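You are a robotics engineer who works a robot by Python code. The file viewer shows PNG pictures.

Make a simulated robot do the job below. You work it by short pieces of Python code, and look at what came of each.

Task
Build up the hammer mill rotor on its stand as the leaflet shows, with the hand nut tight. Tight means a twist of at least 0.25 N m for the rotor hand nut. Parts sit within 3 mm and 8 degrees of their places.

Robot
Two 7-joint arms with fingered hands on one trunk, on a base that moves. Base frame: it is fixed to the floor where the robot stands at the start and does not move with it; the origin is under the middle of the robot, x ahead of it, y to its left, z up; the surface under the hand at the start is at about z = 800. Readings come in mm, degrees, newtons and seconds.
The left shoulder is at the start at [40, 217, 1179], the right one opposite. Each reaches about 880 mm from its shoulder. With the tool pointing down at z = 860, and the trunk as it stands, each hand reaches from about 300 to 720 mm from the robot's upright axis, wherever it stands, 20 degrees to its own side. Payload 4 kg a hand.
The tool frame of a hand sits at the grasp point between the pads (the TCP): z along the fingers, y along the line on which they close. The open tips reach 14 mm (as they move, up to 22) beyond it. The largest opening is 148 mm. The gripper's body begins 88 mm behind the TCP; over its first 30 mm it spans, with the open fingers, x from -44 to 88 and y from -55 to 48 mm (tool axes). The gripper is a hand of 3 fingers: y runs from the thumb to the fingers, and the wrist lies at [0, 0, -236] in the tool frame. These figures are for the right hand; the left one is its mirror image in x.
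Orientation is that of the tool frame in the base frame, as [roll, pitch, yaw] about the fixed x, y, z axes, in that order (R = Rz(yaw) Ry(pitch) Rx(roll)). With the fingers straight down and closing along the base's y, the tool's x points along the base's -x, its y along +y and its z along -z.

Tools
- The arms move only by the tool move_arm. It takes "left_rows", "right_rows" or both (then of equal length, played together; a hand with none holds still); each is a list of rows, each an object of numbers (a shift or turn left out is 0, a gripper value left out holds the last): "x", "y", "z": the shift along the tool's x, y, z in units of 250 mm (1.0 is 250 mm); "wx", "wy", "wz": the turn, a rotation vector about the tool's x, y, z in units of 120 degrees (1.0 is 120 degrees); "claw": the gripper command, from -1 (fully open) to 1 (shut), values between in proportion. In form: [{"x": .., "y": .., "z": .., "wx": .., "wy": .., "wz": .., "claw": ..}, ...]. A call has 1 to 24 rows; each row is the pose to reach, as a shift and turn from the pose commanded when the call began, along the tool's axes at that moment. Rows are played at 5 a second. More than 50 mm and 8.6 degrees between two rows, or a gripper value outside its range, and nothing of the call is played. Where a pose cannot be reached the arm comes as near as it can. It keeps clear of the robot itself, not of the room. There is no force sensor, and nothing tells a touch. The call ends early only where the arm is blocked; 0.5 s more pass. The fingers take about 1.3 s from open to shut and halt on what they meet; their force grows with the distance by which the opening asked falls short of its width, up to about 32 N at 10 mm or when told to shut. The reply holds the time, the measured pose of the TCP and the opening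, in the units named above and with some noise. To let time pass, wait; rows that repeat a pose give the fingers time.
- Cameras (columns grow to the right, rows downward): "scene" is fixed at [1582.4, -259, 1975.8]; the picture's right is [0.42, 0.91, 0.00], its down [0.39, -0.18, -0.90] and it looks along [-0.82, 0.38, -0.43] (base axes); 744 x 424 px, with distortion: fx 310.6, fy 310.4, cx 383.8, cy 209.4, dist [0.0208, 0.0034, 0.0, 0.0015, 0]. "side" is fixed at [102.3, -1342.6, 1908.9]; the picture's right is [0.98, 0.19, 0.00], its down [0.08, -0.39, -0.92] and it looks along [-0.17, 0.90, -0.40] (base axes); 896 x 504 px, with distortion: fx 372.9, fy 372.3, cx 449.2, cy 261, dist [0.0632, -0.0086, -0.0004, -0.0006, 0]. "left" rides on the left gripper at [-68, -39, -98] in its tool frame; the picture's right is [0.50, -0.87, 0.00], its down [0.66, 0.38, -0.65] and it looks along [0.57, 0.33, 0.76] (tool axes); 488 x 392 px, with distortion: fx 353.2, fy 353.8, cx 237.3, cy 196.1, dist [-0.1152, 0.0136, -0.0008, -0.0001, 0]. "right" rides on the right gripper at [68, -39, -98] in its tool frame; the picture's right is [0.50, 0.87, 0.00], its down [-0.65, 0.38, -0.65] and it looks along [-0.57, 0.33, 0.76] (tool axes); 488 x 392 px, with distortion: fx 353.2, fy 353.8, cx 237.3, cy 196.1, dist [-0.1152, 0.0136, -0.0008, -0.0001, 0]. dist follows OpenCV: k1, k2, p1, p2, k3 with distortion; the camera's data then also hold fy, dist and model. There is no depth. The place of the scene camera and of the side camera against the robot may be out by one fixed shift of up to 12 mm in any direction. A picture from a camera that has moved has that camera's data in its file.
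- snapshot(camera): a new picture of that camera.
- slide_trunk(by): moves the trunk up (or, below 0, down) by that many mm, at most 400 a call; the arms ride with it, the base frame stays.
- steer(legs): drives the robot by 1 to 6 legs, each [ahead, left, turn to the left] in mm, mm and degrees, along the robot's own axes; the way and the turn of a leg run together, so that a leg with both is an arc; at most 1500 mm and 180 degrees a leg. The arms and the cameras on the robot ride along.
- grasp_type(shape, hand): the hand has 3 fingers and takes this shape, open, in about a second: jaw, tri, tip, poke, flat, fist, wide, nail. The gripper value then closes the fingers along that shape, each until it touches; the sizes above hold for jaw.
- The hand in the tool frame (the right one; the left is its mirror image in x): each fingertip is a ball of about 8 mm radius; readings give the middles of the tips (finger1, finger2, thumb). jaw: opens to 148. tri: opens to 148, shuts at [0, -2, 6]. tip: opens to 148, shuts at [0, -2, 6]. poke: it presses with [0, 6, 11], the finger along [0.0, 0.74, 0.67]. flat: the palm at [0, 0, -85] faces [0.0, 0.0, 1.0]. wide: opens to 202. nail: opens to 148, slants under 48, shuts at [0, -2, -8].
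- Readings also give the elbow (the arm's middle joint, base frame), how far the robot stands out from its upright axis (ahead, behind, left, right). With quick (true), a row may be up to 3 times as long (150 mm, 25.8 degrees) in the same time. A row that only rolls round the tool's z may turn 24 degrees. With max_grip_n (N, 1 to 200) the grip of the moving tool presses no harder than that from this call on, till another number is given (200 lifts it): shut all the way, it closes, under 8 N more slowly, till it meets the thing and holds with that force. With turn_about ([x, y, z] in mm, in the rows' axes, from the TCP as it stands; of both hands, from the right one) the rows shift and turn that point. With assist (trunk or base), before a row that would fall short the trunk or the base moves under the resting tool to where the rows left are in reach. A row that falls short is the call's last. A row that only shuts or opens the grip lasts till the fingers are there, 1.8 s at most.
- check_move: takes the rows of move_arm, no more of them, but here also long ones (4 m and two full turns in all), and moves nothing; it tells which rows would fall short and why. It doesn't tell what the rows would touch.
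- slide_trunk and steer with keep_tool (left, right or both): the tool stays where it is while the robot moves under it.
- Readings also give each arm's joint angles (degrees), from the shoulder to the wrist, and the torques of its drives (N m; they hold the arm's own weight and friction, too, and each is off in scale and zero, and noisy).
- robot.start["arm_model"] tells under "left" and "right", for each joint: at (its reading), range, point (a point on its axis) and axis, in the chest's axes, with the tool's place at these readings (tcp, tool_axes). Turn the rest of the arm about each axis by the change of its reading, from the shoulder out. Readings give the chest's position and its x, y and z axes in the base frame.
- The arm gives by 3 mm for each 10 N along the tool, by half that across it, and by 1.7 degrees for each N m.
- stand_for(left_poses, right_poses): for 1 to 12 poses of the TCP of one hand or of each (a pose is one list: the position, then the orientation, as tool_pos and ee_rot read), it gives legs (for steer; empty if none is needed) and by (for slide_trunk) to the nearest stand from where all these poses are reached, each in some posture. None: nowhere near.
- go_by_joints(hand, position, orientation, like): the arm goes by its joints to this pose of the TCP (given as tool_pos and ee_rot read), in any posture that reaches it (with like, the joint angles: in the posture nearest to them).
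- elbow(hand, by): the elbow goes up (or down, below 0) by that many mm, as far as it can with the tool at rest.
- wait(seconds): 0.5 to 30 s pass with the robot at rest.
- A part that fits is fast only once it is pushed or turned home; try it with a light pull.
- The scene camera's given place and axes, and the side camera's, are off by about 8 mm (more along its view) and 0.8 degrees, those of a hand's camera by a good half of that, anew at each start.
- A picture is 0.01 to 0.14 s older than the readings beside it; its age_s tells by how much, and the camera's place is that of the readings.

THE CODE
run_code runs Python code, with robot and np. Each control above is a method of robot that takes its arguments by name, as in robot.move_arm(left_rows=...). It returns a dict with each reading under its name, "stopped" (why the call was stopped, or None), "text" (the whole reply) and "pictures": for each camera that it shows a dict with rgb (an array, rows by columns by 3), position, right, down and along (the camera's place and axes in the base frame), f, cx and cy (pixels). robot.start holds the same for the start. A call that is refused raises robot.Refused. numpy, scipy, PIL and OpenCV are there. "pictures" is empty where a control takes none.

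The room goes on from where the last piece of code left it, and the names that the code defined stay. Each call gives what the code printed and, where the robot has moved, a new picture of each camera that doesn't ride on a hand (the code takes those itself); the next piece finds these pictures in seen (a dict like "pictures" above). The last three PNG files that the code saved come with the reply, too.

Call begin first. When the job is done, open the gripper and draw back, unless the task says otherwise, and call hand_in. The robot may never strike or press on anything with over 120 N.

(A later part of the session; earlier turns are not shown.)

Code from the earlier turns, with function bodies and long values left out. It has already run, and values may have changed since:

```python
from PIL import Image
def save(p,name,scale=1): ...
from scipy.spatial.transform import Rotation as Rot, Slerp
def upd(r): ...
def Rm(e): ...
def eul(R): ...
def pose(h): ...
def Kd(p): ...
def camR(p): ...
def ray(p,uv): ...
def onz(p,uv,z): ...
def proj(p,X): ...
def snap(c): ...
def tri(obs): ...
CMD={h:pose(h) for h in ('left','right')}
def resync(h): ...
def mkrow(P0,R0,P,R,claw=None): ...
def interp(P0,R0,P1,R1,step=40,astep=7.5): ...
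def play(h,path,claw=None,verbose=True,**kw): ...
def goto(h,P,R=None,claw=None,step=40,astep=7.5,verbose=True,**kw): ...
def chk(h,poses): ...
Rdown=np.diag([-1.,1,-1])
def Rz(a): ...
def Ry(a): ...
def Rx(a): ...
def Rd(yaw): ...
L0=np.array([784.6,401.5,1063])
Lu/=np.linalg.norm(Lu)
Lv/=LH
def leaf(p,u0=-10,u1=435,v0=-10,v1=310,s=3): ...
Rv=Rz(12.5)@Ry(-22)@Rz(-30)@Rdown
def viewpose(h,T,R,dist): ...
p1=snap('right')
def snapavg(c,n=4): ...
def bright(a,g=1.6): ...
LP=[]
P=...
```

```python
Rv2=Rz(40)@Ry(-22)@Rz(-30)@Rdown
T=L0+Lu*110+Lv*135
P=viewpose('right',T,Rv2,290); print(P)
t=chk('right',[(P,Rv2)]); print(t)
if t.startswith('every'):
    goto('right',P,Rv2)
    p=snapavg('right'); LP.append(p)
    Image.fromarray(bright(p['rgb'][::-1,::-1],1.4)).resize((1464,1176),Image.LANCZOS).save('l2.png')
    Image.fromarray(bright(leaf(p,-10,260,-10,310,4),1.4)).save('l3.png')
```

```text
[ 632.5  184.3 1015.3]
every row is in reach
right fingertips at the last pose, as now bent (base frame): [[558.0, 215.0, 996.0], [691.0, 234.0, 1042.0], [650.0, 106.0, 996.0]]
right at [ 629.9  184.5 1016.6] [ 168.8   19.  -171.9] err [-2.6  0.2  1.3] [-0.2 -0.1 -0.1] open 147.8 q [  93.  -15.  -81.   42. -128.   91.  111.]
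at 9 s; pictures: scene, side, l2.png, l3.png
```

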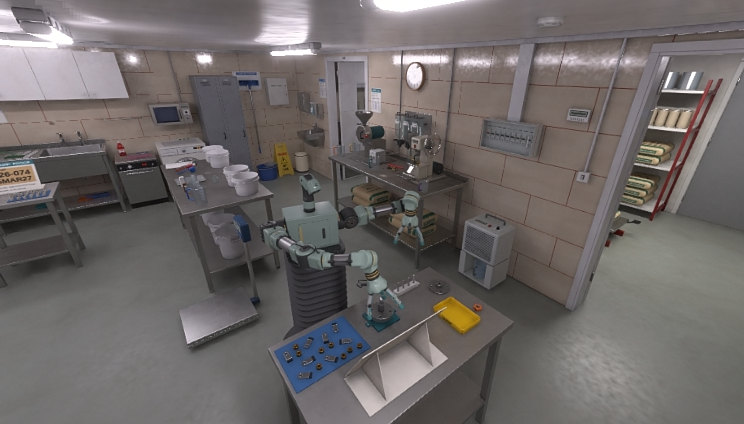

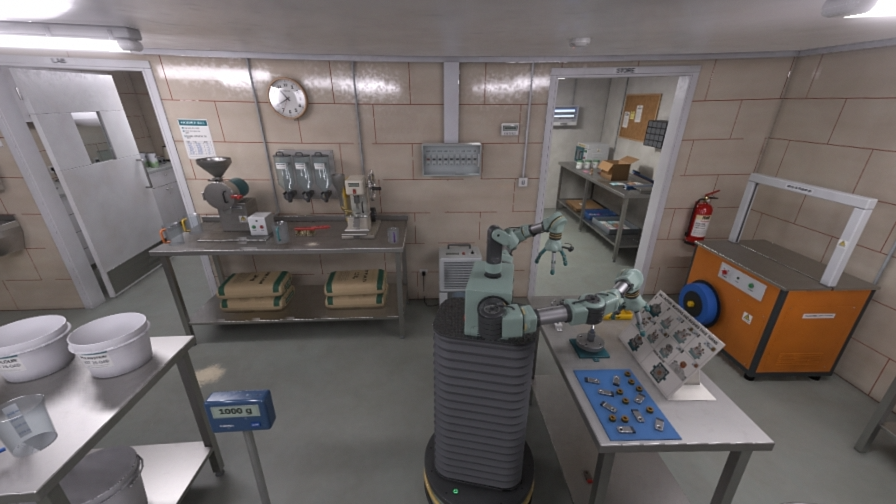

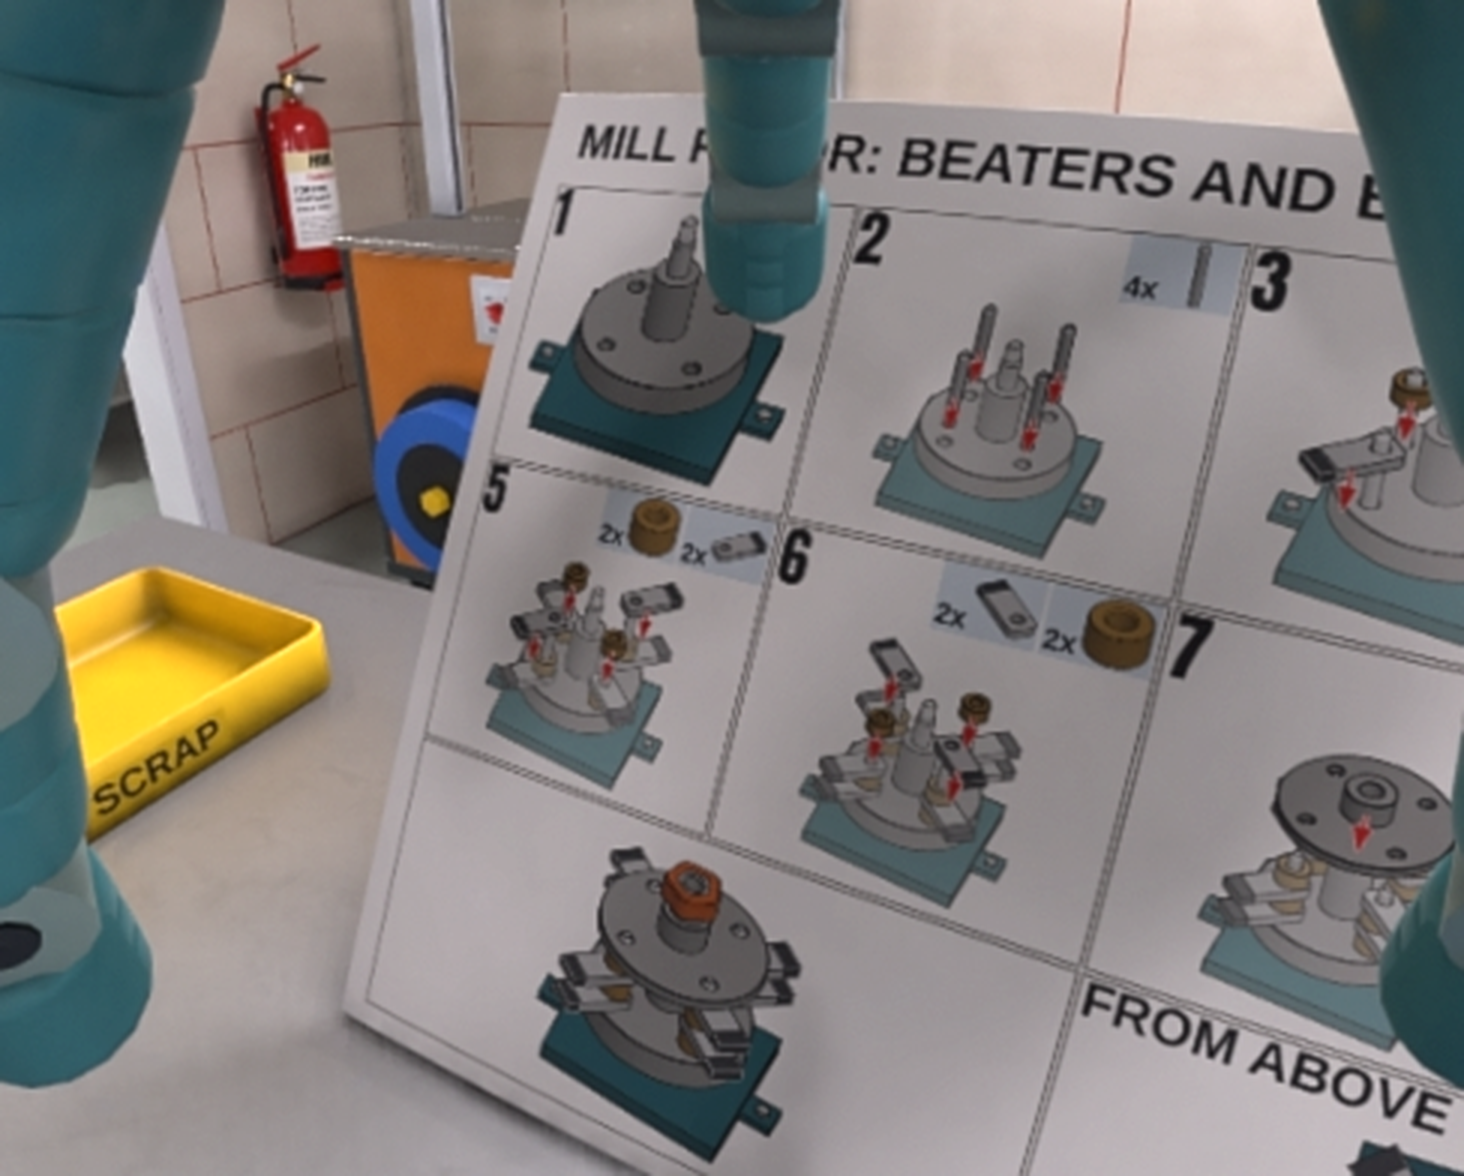

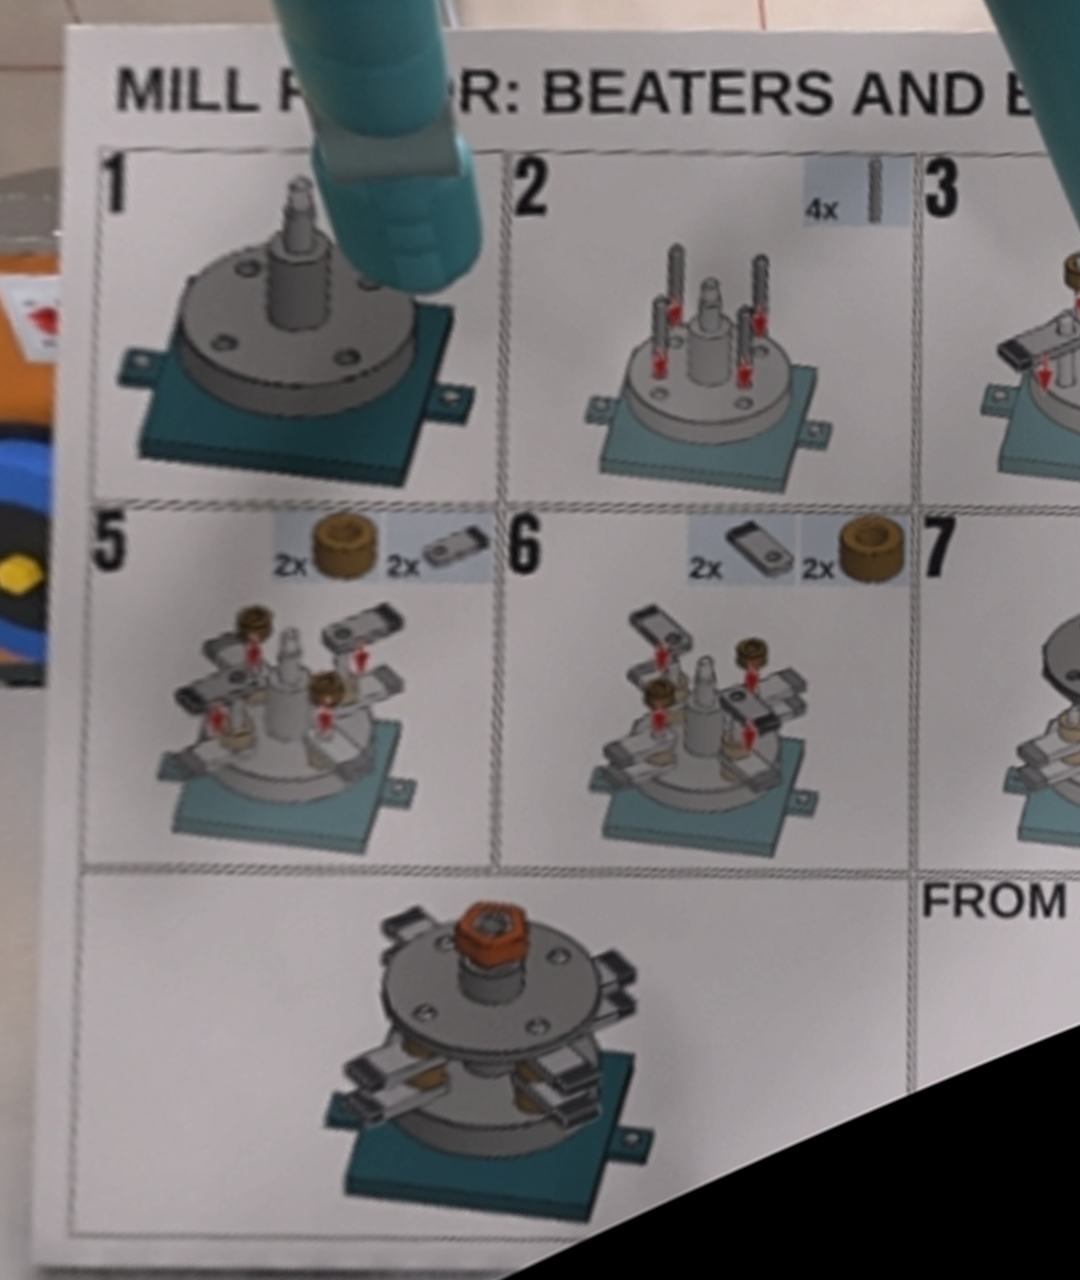

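```python
goto('right',[480,-120,1080],Rd(0))
goto('left',[380,380,1080],Rd(0))
d=np.array([np.cos(np.radians(12)),np.sin(np.radians(12))]); t=np.array([-d[1],d[0]])
tgt=d*50+t*100
r=upd(robot.steer(legs=[[0,0,12]])); print(r['robot x, y, heading'],r['stopped'])
r=upd(robot.steer(legs=[[48,102,0]])); print(r['text'])
resync('left');resync('right')
```

```text
right at [ 476.2 -121.3 1082.8] [ 179.9    0.  -179.7] err [-3.8 -1.3  2.8] [0.1 0.  0.3] open 147.8 q [ 104.   30.  -85.  100. -119.  124.  118.]
left at [ 377.4  381.  1082.7] [-180.    -0.1 -180. ] err [-2.6  1.   2.7] [-0.   0.1  0. ] open 147.8 q [ 134.   70. -116.  116. -112.  121.  -87.]
[-0.4, -1.0, 12.2] None
time_s: 17.3
left_tool_pos: [314.5, 558.9, 1084.1]
left_ee_rot: [179.9, 0.0, -167.9]
left_opening: 147.8
left_shape: jaw
left_fingertips: [[-71.0, 40.3, 5.7], [70.8, 41.5, 5.8], [-0.2, -81.7, 6.2]]
left_joint angles: [133.9, 70.1, -115.7, 116.6, -111.9, 121.1, -87.0]
left_joint torques: [9.51, -6.44, 5.15, -2.42, -0.05, -0.09, -0.12]
left_elbow: [63.4, 679.9, 1271.4]
right_tool_pos: [517.2, 88.1, 1081.8]
right_ee_rot: [179.9, 0.0, -167.6]
right_opening: 147.8
right_shape: jaw
right_fingertips: [[70.2, 40.8, 6.0], [-70.8, 40.8, 6.4], [-0.4, -82.4, 5.0]]
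right_joint angles: [104.5, 30.2, -84.6, 100.2, -118.7, 124.1, 118.4]
right_joint torques: [15.57, -1.63, 6.48, -1.07, -0.01, 0.12, -0.14]
right_elbow: [454.8, -182.1, 1264.0]
trunk travel left (down, up): [-349.0, 156.0]
robot x, y, heading: [26.6, 108.6, 12.1]
stands out: [559.0, 276.0, 625.0, 439.0]
chest position: [28.5, 109.7, 1178.9]
chest axes: [[0.9776, 0.2103, -0.0034], [-0.2103, 0.9776, 0.0001], [0.0034, 0.0007, 1.0]]
at 17 s; pictures: scene, side
```

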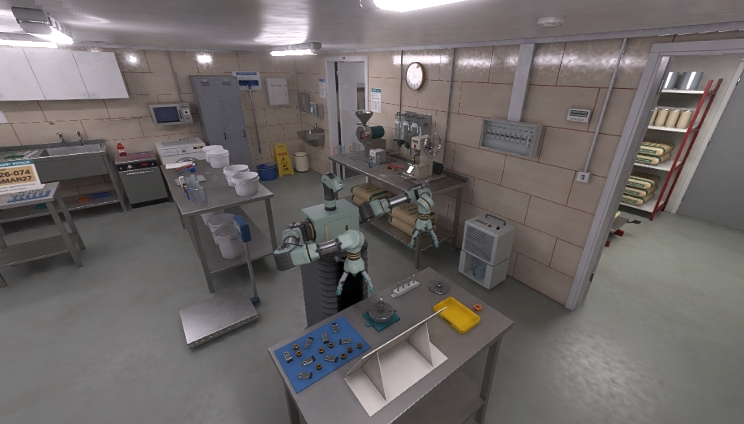

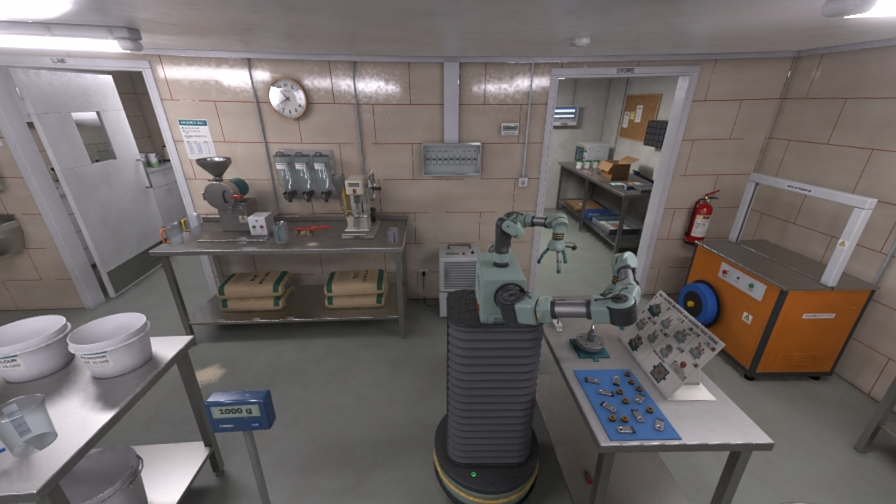

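```python
A=[]
for i in range(6):
    r=upd(robot.wait(seconds=0.5)); A.append(r['right_tool_pos']+r['right_ee_rot']+r['right_joint torques'][-1:]+r['left_tool_pos'])
np.set_printoptions(precision=2,suppress=True,linewidth=160)
print(np.array(A))
def grip(h,c,**kw):
    r=upd(robot.move_arm(**{h+'_rows':[dict(claw=float(c))]},**kw)); return r
FT={}
for sh in ['jaw','tri','tip','nail']:
    r=upd(robot.grasp_type(shape=sh,hand='right'))
    for c in [-0.5,0,0.2,0.4,0.6,0.8,1]:
        r=grip('right',c); FT[sh,c]=r['right_fingertips']
        print(sh,c,r['right_opening'],r['right_fingertips'])
```

```text
[[ 517.     90.5  1082.4   180.      0.   -167.5    -0.24  313.8   559.9  1084.1 ]
 [ 517.1    90.8  1082.4   180.      0.   -167.5    -0.11  314.    559.8  1084.3 ]
 [ 517.     90.7  1082.4   180.      0.   -167.5    -0.12  314.    559.6  1084.4 ]
 [ 517.     90.6  1082.4   180.      0.   -167.5    -0.12  314.    559.6  1084.4 ]
 [ 517.1    90.6  1082.4   180.      0.   -167.5    -0.11  314.    559.6  1084.4 ]
 [ 517.1    90.6  1082.4   180.      0.   -167.5    -0.22  314.    559.6  1084.4 ]]
jaw -0.5 104.8 [[53.8, 32.0, 6.1], [-53.4, 31.7, 5.6], [0.0, -63.1, 5.8]]
jaw 0 73.1 [[39.0, 22.4, 5.7], [-39.2, 21.8, 5.6], [0.5, -44.9, 6.3]]
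jaw 0.2 58.7 [[32.7, 17.9, 6.4], [-31.7, 17.5, 7.0], [-0.1, -37.5, 6.5]]
jaw 0.4 43.4 [[25.4, 14.9, 5.7], [-25.3, 15.3, 5.6], [0.3, -29.7, 6.7]]
jaw 0.6 28.1 [[17.5, 10.4, 6.1], [-18.5, 10.4, 5.4], [0.1, -22.2, 7.0]]
jaw 0.8 14.5 [[11.4, 7.5, 5.0], [-11.4, 6.9, 5.6], [-0.5, -14.9, 4.5]]
jaw 1 0.0 [[5.5, 3.1, 4.4], [-5.2, 3.5, 4.7], [0.2, -5.0, 4.6]]
tri -0.5 107.1 [[54.9, 31.9, 6.3], [-54.9, 32.0, 6.3], [0.4, -63.9, 6.4]]
tri 0 73.7 [[38.0, 21.7, 6.3], [-37.8, 21.7, 5.9], [0.4, -45.1, 6.2]]
tri 0.2 60.1 [[32.0, 18.7, 5.7], [-31.9, 18.6, 4.8], [0.0, -37.2, 5.8]]
tri 0.4 43.9 [[26.4, 14.8, 6.6], [-25.8, 14.9, 6.4], [0.2, -30.3, 6.0]]
tri 0.6 27.7 [[19.0, 11.0, 6.0], [-19.3, 11.0, 6.0], [0.5, -23.1, 5.2]]
tri 0.8 13.9 [[13.2, 6.7, 4.3], [-11.5, 7.4, 6.8], [0.8, -14.6, 6.4]]
tri 1 0.0 [[4.8, 3.8, 5.4], [-5.1, 4.0, 6.4], [0.1, -5.4, 6.1]]
tip -0.5 105.5 [[53.3, 30.8, 6.4], [-53.9, 31.1, 6.1], [0.0, -62.4, 5.7]]
tip 0 70.3 [[36.0, 20.6, 5.7], [-36.5, 21.4, 5.2], [0.4, -44.0, 7.3]]
tip 0.2 59.1 [[32.9, 17.4, 6.5], [-31.4, 18.2, 4.4], [0.0, -37.2, 5.4]]
tip 0.4 44.2 [[25.8, 14.9, 6.3], [-26.5, 15.4, 5.8], [-0.8, -30.7, 5.4]]
tip 0.6 28.7 [[17.8, 10.4, 6.1], [-19.0, 10.9, 5.8], [-0.1, -22.2, 6.4]]
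tip 0.8 15.2 [[10.2, 6.0, 5.1], [-10.3, 7.0, 4.9], [0.3, -14.6, 4.7]]
tip 1 0.0 [[5.5, 3.1, 6.1], [-4.5, 2.9, 6.2], [-0.1, -4.7, 5.6]]
nail -0.5 107.0 [[53.9, 31.9, 6.2], [-54.4, 31.8, 5.8], [-0.5, -63.1, 5.5]]
nail 0 72.1 [[38.9, 21.9, 6.2], [-37.6, 21.9, 6.2], [0.4, -44.5, 5.2]]
nail 0.2 58.6 [[30.1, 17.1, -2.0], [-29.3, 18.3, -2.3], [-0.7, -35.9, -0.9]]
nail 0.4 42.3 [[25.5, 14.7, -8.4], [-25.2, 15.0, -7.1], [0.1, -30.7, -8.2]]
nail 0.6 28.0 [[18.7, 10.9, -8.7], [-18.6, 10.9, -9.6], [0.0, -22.9, -7.6]]
nail 0.8 14.2 [[11.9, 6.9, -7.9], [-12.7, 7.9, -9.3], [0.3, -14.9, -8.3]]
nail 1 0.2 [[5.2, 3.4, -7.6], [-4.5, 2.3, -8.4], [1.0, -4.3, -9.3]]
at 62 s; pictures: scene, side
```

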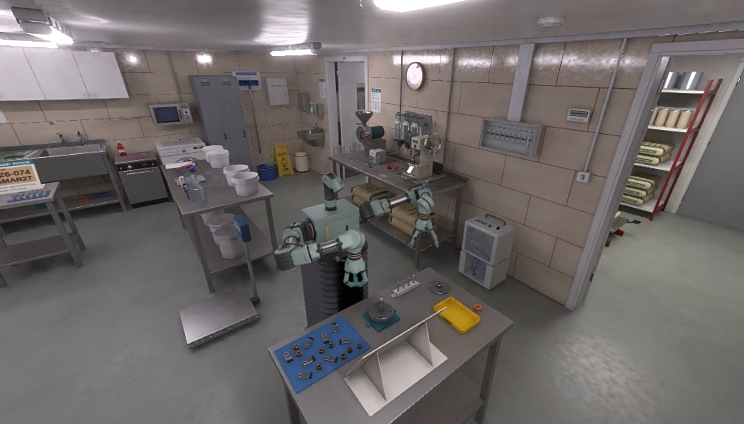

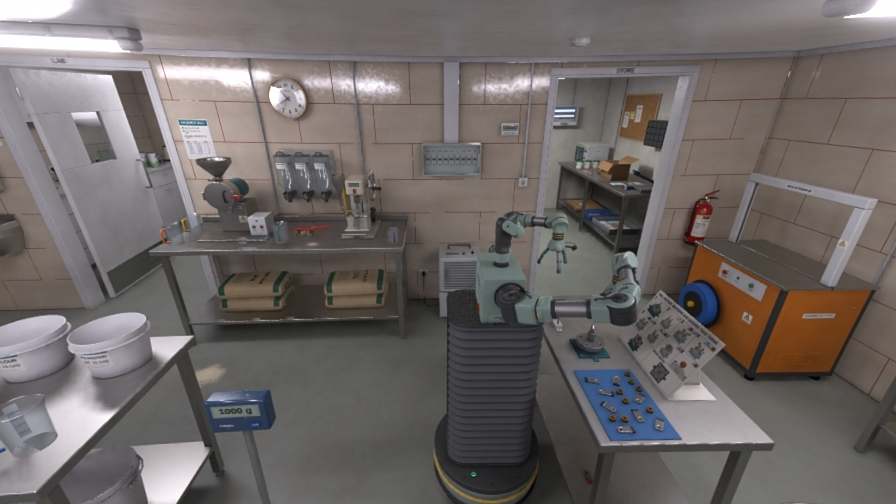

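```python
resync('left');resync('right')
def Rview(h,az,el):
    # camera looks along azimuth az, el degrees below horizontal
    a0=30 if h=='right' else 150
    return Rz(az)@Ry(-(49.2-el))@Rz(-a0)@Rdown
def gotoyaw(h,P,R,mid=None,**kw):
    return goto(h,P,R,**kw)
upd(robot.grasp_type(shape='tri',hand='right')); grip('right',0.68)
goto('right',[500,60,1010],Rd(12))
goto('left',[400,450,1060],Rd(100))
Rl=Rview('left',-78,15)
P=viewpose('left',[500,60,1040],Rl,290); print(P)
print(chk('left',[(P,Rl)]))
goto('left',P,Rl)
p=snapavg('left',2); Image.fromarray(bright(p['rgb'][::-1,::-1],1.2)).resize((1464,1176),Image.LANCZOS).save('a.png'); ph1=p
q=snapavg('right',2); Image.fromarray(bright(q['rgb'][::-1,::-1],1.2)).resize((976,784),Image.LANCZOS).save('b.png')
```

```text
right at [ 499.5   58.7 1008.4] [-180.     0.1 -168.1] err [-0.5 -1.3 -1.6] [ 0.02 -0.1  -0.1 ] open 22.4 q [  96.   36.  -85.  111. -123.  118.  126.]
left at [ 400.1  449.7 1059.5] [180.   -0.2 -80.2] err [ 0.1 -0.3 -0.5] [-0.2  -0.03 -0.2 ] open 147.8 q [ 114.   51. -100.  113. -110.  113.   22.]
[ 466.95  216.82 1078.03]
every row is in reach
left fingertips at the last pose, as now bent (base frame): [[390.0, 232.0, 1049.0], [481.0, 148.0, 1119.0], [529.0, 262.0, 1049.0]]
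left at [ 464.7  214.7 1076.9] [161.4 -29.1 -43.3] err [-2.25 -2.12 -1.13] [ 0.13 -0.08 -0.14] open 147.8 q [ 94.  34. -76. 110. -98.  84.  82.]
at 73 s; pictures: scene, side, a.png, b.png
```

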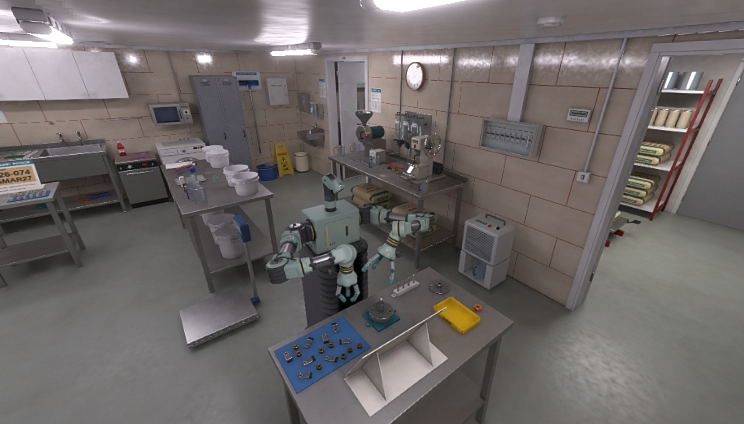

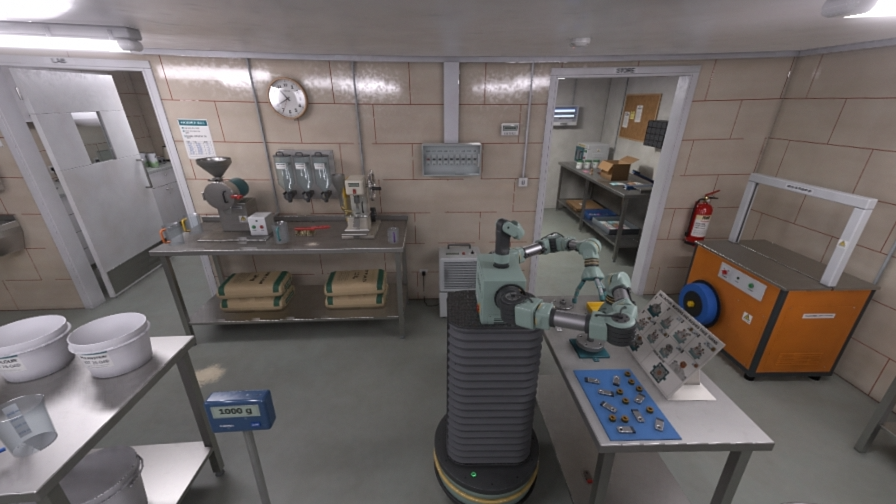

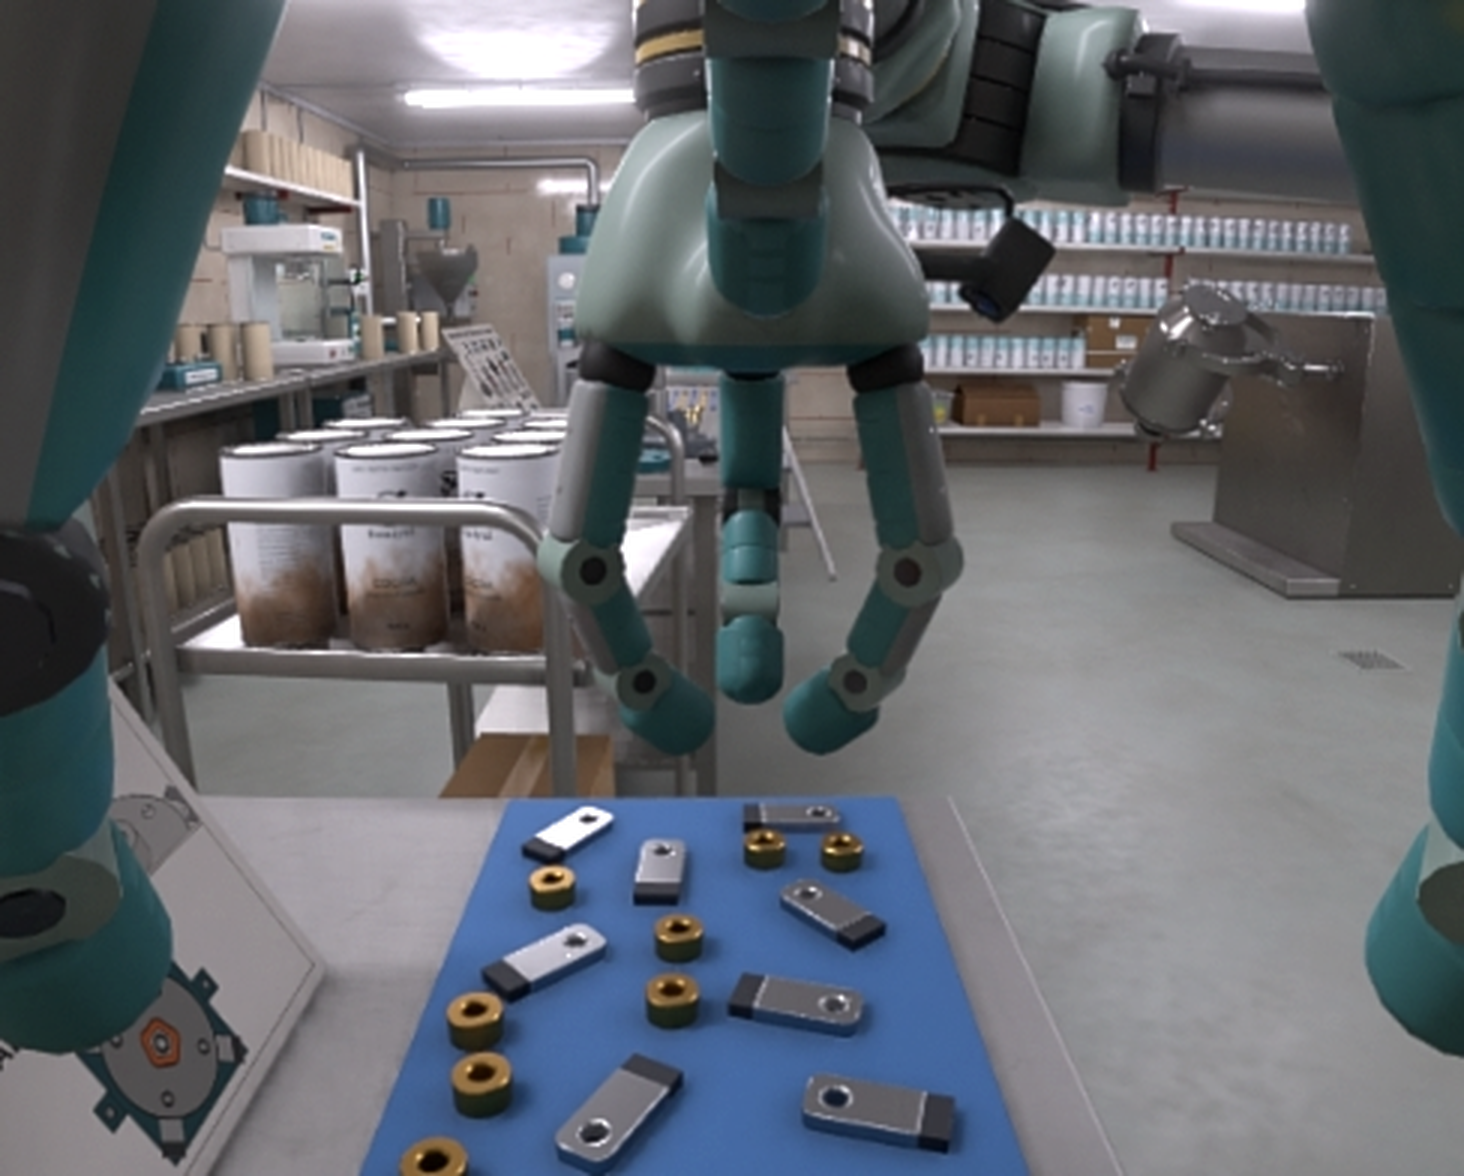

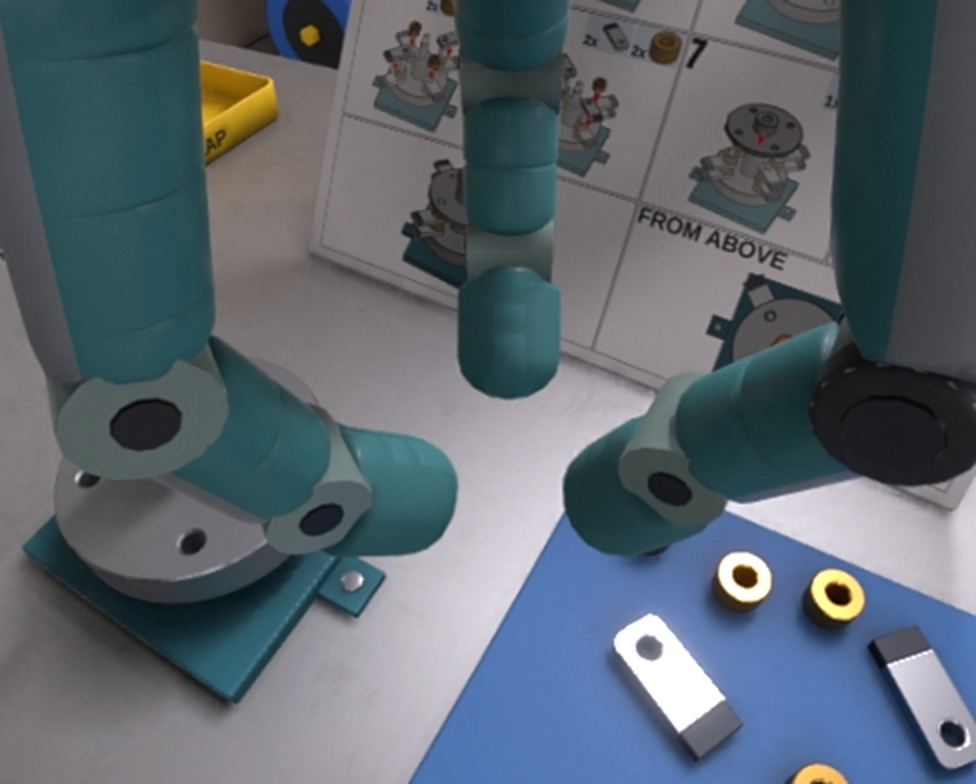

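```python
goto('left',[380,500,1060],Rd(100))
grip('right',-1)
def gyaw(h,P,yaw,R=None,**kw):
    # go to P with tool down, turning by the unwrapped yaw
    P0,R0=CMD[h]; y0=YAW[h]; P=np.array(P,float)
    R1=Rd(yaw) if R is None else R
    T0=Rd(y0).T@R0; T1=Rd(yaw).T@R1
    rv=Rot.from_matrix(T0.T@T1).as_rotvec()
    tilt=max(np.degrees(np.linalg.norm(Rot.from_matrix(T).as_rotvec())) for T in (T0,T1))
    step=kw.pop('step',40)
    n=max(1,int(np.ceil(np.linalg.norm(P-P0)/step)),int(np.ceil((abs(yaw-y0)+np.degrees(np.linalg.norm(rv)))/8.0)))
    path=[(P0+(P-P0)*i/n, Rd(y0+(yaw-y0)*i/n)@T0@Rot.from_rotvec(rv*i/n).as_matrix()) for i in range(1,n+1)]
    YAW[h]=yaw
    return play(h,path,**kw)
YAW={'left':100,'right':12}
def view(h,T,az,el,dist,**kw):
    R=Rview(h,az,el); P=viewpose(h,T,R,dist)
    gyaw(h,P,az-(30 if h=='right' else 150),R,**kw)
    robot.wait(seconds=0.5)
    return snapavg(h,2)
VR=[]
for T,az,el,dist in [([540,-70,810],40,49,290),([540,-70,810],100,70,300),([520,-70,810],170,49,290),([540,-70,810],230,62,300),([540,-70,810],300,49,290),([540,-70,810],330,75,330)]:
    VR.append(view('right',T,az,el,dist))
def mosaic(ims,name,cols=3,scale=1):
    h,w=ims[0].shape[:2]; rows=(len(ims)+cols-1)//cols
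    M=np.zeros((rows*h,cols*w,3),np.uint8)
    for i,a in enumerate(ims): M[i//cols*h:i//cols*h+h,i%cols*w:i%cols*w+w]=a
    im=Image.fromarray(M)
    if scale!=1: im=im.resize((int(im.width*scale),int(im.height*scale)),Image.LANCZOS)
    im.save(name)
mosaic([p['rgb'] for p in VR],'a.png')
```

```text
left at [ 378.7  501.5 1058.1] [-179.8   -0.1  -80. ] err [-1.3  1.5 -1.9] [-0.06 -0.21  0.  ] open 147.8 q [ 116.   59. -101.  113. -113.  117.   12.]
right at [ 453.7 -140.1  932.1] [ 179.7    0.1 -170.1] err [-0.99  1.85  0.96] [ 0.18  0.11 -0.1 ] open 147.4 q [  87.   71.  -87.  128. -126.  110.  114.]
right at [ 550.8 -133.8  972.3] [-169.6  -18.  -111.8] err [-0.63 -0.63 -0.19] [ 0.04  0.35 -0.21] open 147.4 q [ 106.   50. -109.  110. -135.  122.   47.]
right at [630.2 -88.9 930.2] [-179.8    0.4  -39.9] err [ 0.25  0.2  -0.94] [ 0.38 -0.02  0.1 ] open 147.4 q [ 100.   47. -108.   86. -111.   96.  -30.]
right at [593.4  -3.6 962.6] [-173.4  -11.1   19.3] err [-1.78  0.2   0.63] [ 0.12  0.   -0.05] open 147.4 q [ 103.   48. -105.  104. -111.   84.  -67.]
right at [484.4  26.4 931.3] [179.7  -0.1  90. ] err [ 0.44 -0.11  0.16] [ 0.27 -0.2   0.  ] open 147.4 q [ 107.   40. -114.  119. -110.   86. -117.]
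STOPPED None err [ -2.01  15.57 -16.54] [-2.66 -4.62 -6.45]
time_s: 94.8
left_tool_pos: [379.7, 500.4, 1060.7]
left_ee_rot: [-179.8, -0.1, -80.0]
left_opening: 147.8
left_shape: jaw
left_fingertips: [[-71.0, 40.3, 5.7], [70.8, 41.5, 5.8], [-0.2, -81.7, 6.2]]
left_joint angles: [115.6, 58.7, -100.8, 112.9, -112.8, 116.6, 12.6]
left_joint torques: [13.72, -3.34, 5.58, -1.69, -0.02, 0.02, -0.07]
left_elbow: [149.0, 661.4, 1263.9]
right_tool_pos: [488.0, -25.9, 989.9]
right_ee_rot: [-169.7, -17.8, 112.0]
right_opening: 147.4
right_shape: tri
right_fingertips: [[71.1, 40.9, 5.7], [-70.9, 41.0, 6.1], [-0.4, -81.7, 6.6]]
right_joint angles: [108.0, 52.5, -108.5, 106.0, -89.2, 95.5, -172.1]
right_joint torques: [14.08, -2.5, 6.39, -1.34, 0.32, 0.3, -0.28]
right_elbow: [399.1, -308.9, 1243.3]
right hand out of reach, approached as far as the arm can: row 6 (row 6: joint 7 at its end (1 is at the shoulder); short by 7.0 mm and 3.0 degrees)
right joints allow a turn about the tool's z of: [340.0, 0.0]
trunk travel left (down, up): [-345.0, 161.0]
robot x, y, heading: [26.6, 108.6, 12.2]
stands out: [527.0, 276.0, 585.0, 564.0]
chest position: [30.1, 110.0, 1174.9]
chest axes: [[0.9776, 0.2105, -0.0042], [-0.2105, 0.9776, -0.0002], [0.004, 0.001, 1.0]]
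Traceback (most recent call last):
  File "code12", line 24, in <module>
    VR.append(view('right',T,az,el,dist))
              ~~~~^^^^^^^^^^^^^^^^^^^^^^
  File "code12", line 19, in view
    gyaw(h,P,az-(30 if h=='right' else 150),R,**kw)
    ~~~~^^^^^^^^^^^^^^^^^^^^^^^^^^^^^^^^^^^^^^^^^^^
  File "code12", line 15, in gyaw
    return play(h,path,**kw)
  File "code4", line 23, in play
    print('STOPPED',r['stopped'],'err',e,ea); print(r['text']); resync(h); raise RuntimeError('stopped')
                                                                           ^^^^^^^^^^^^^^^^^^^^^^^^^^^^^
RuntimeError: stopped
at 95 s; pictures: scene, side
```

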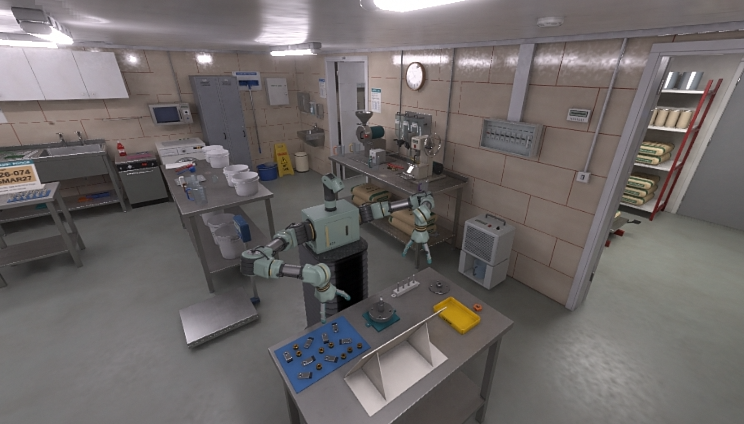

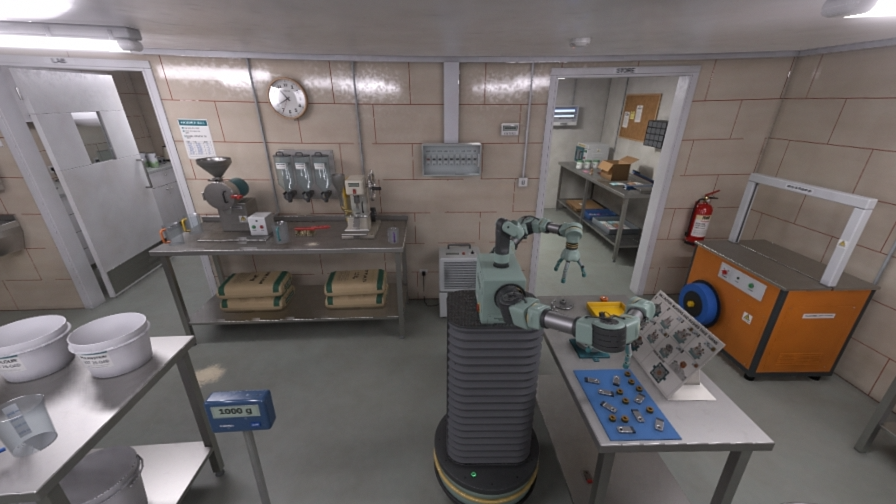

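```python
YAW['right']=292
upd(robot.wait(seconds=0.5))
VR.append(snapavg('right',2))
def mosaic(ims,name,cols=3,scale=1):
    h,w=ims[0].shape[:2]; rows=(len(ims)+cols-1)//cols
    M=np.zeros((rows*h,cols*w,3),np.uint8)
    for i,a in enumerate(ims): M[i//cols*h:i//cols*h+h,i%cols*w:i%cols*w+w]=a
    im=Image.fromarray(M)
    if scale!=1: im=im.resize((int(im.width*scale),int(im.height*scale)),Image.LANCZOS)
    im.save(name)
mosaic([p['rgb'] for p in VR],'a.png')
save(VR[1],'b.png',3)
print(repr(VR[1]['position']),VR[1]['right'].tolist())
```

```text
array([ 558.9, -172.4, 1090.5]) [-0.9857, -0.1684, 0.0051]
at 95 s; pictures: scene, side, a.png, b.png
```

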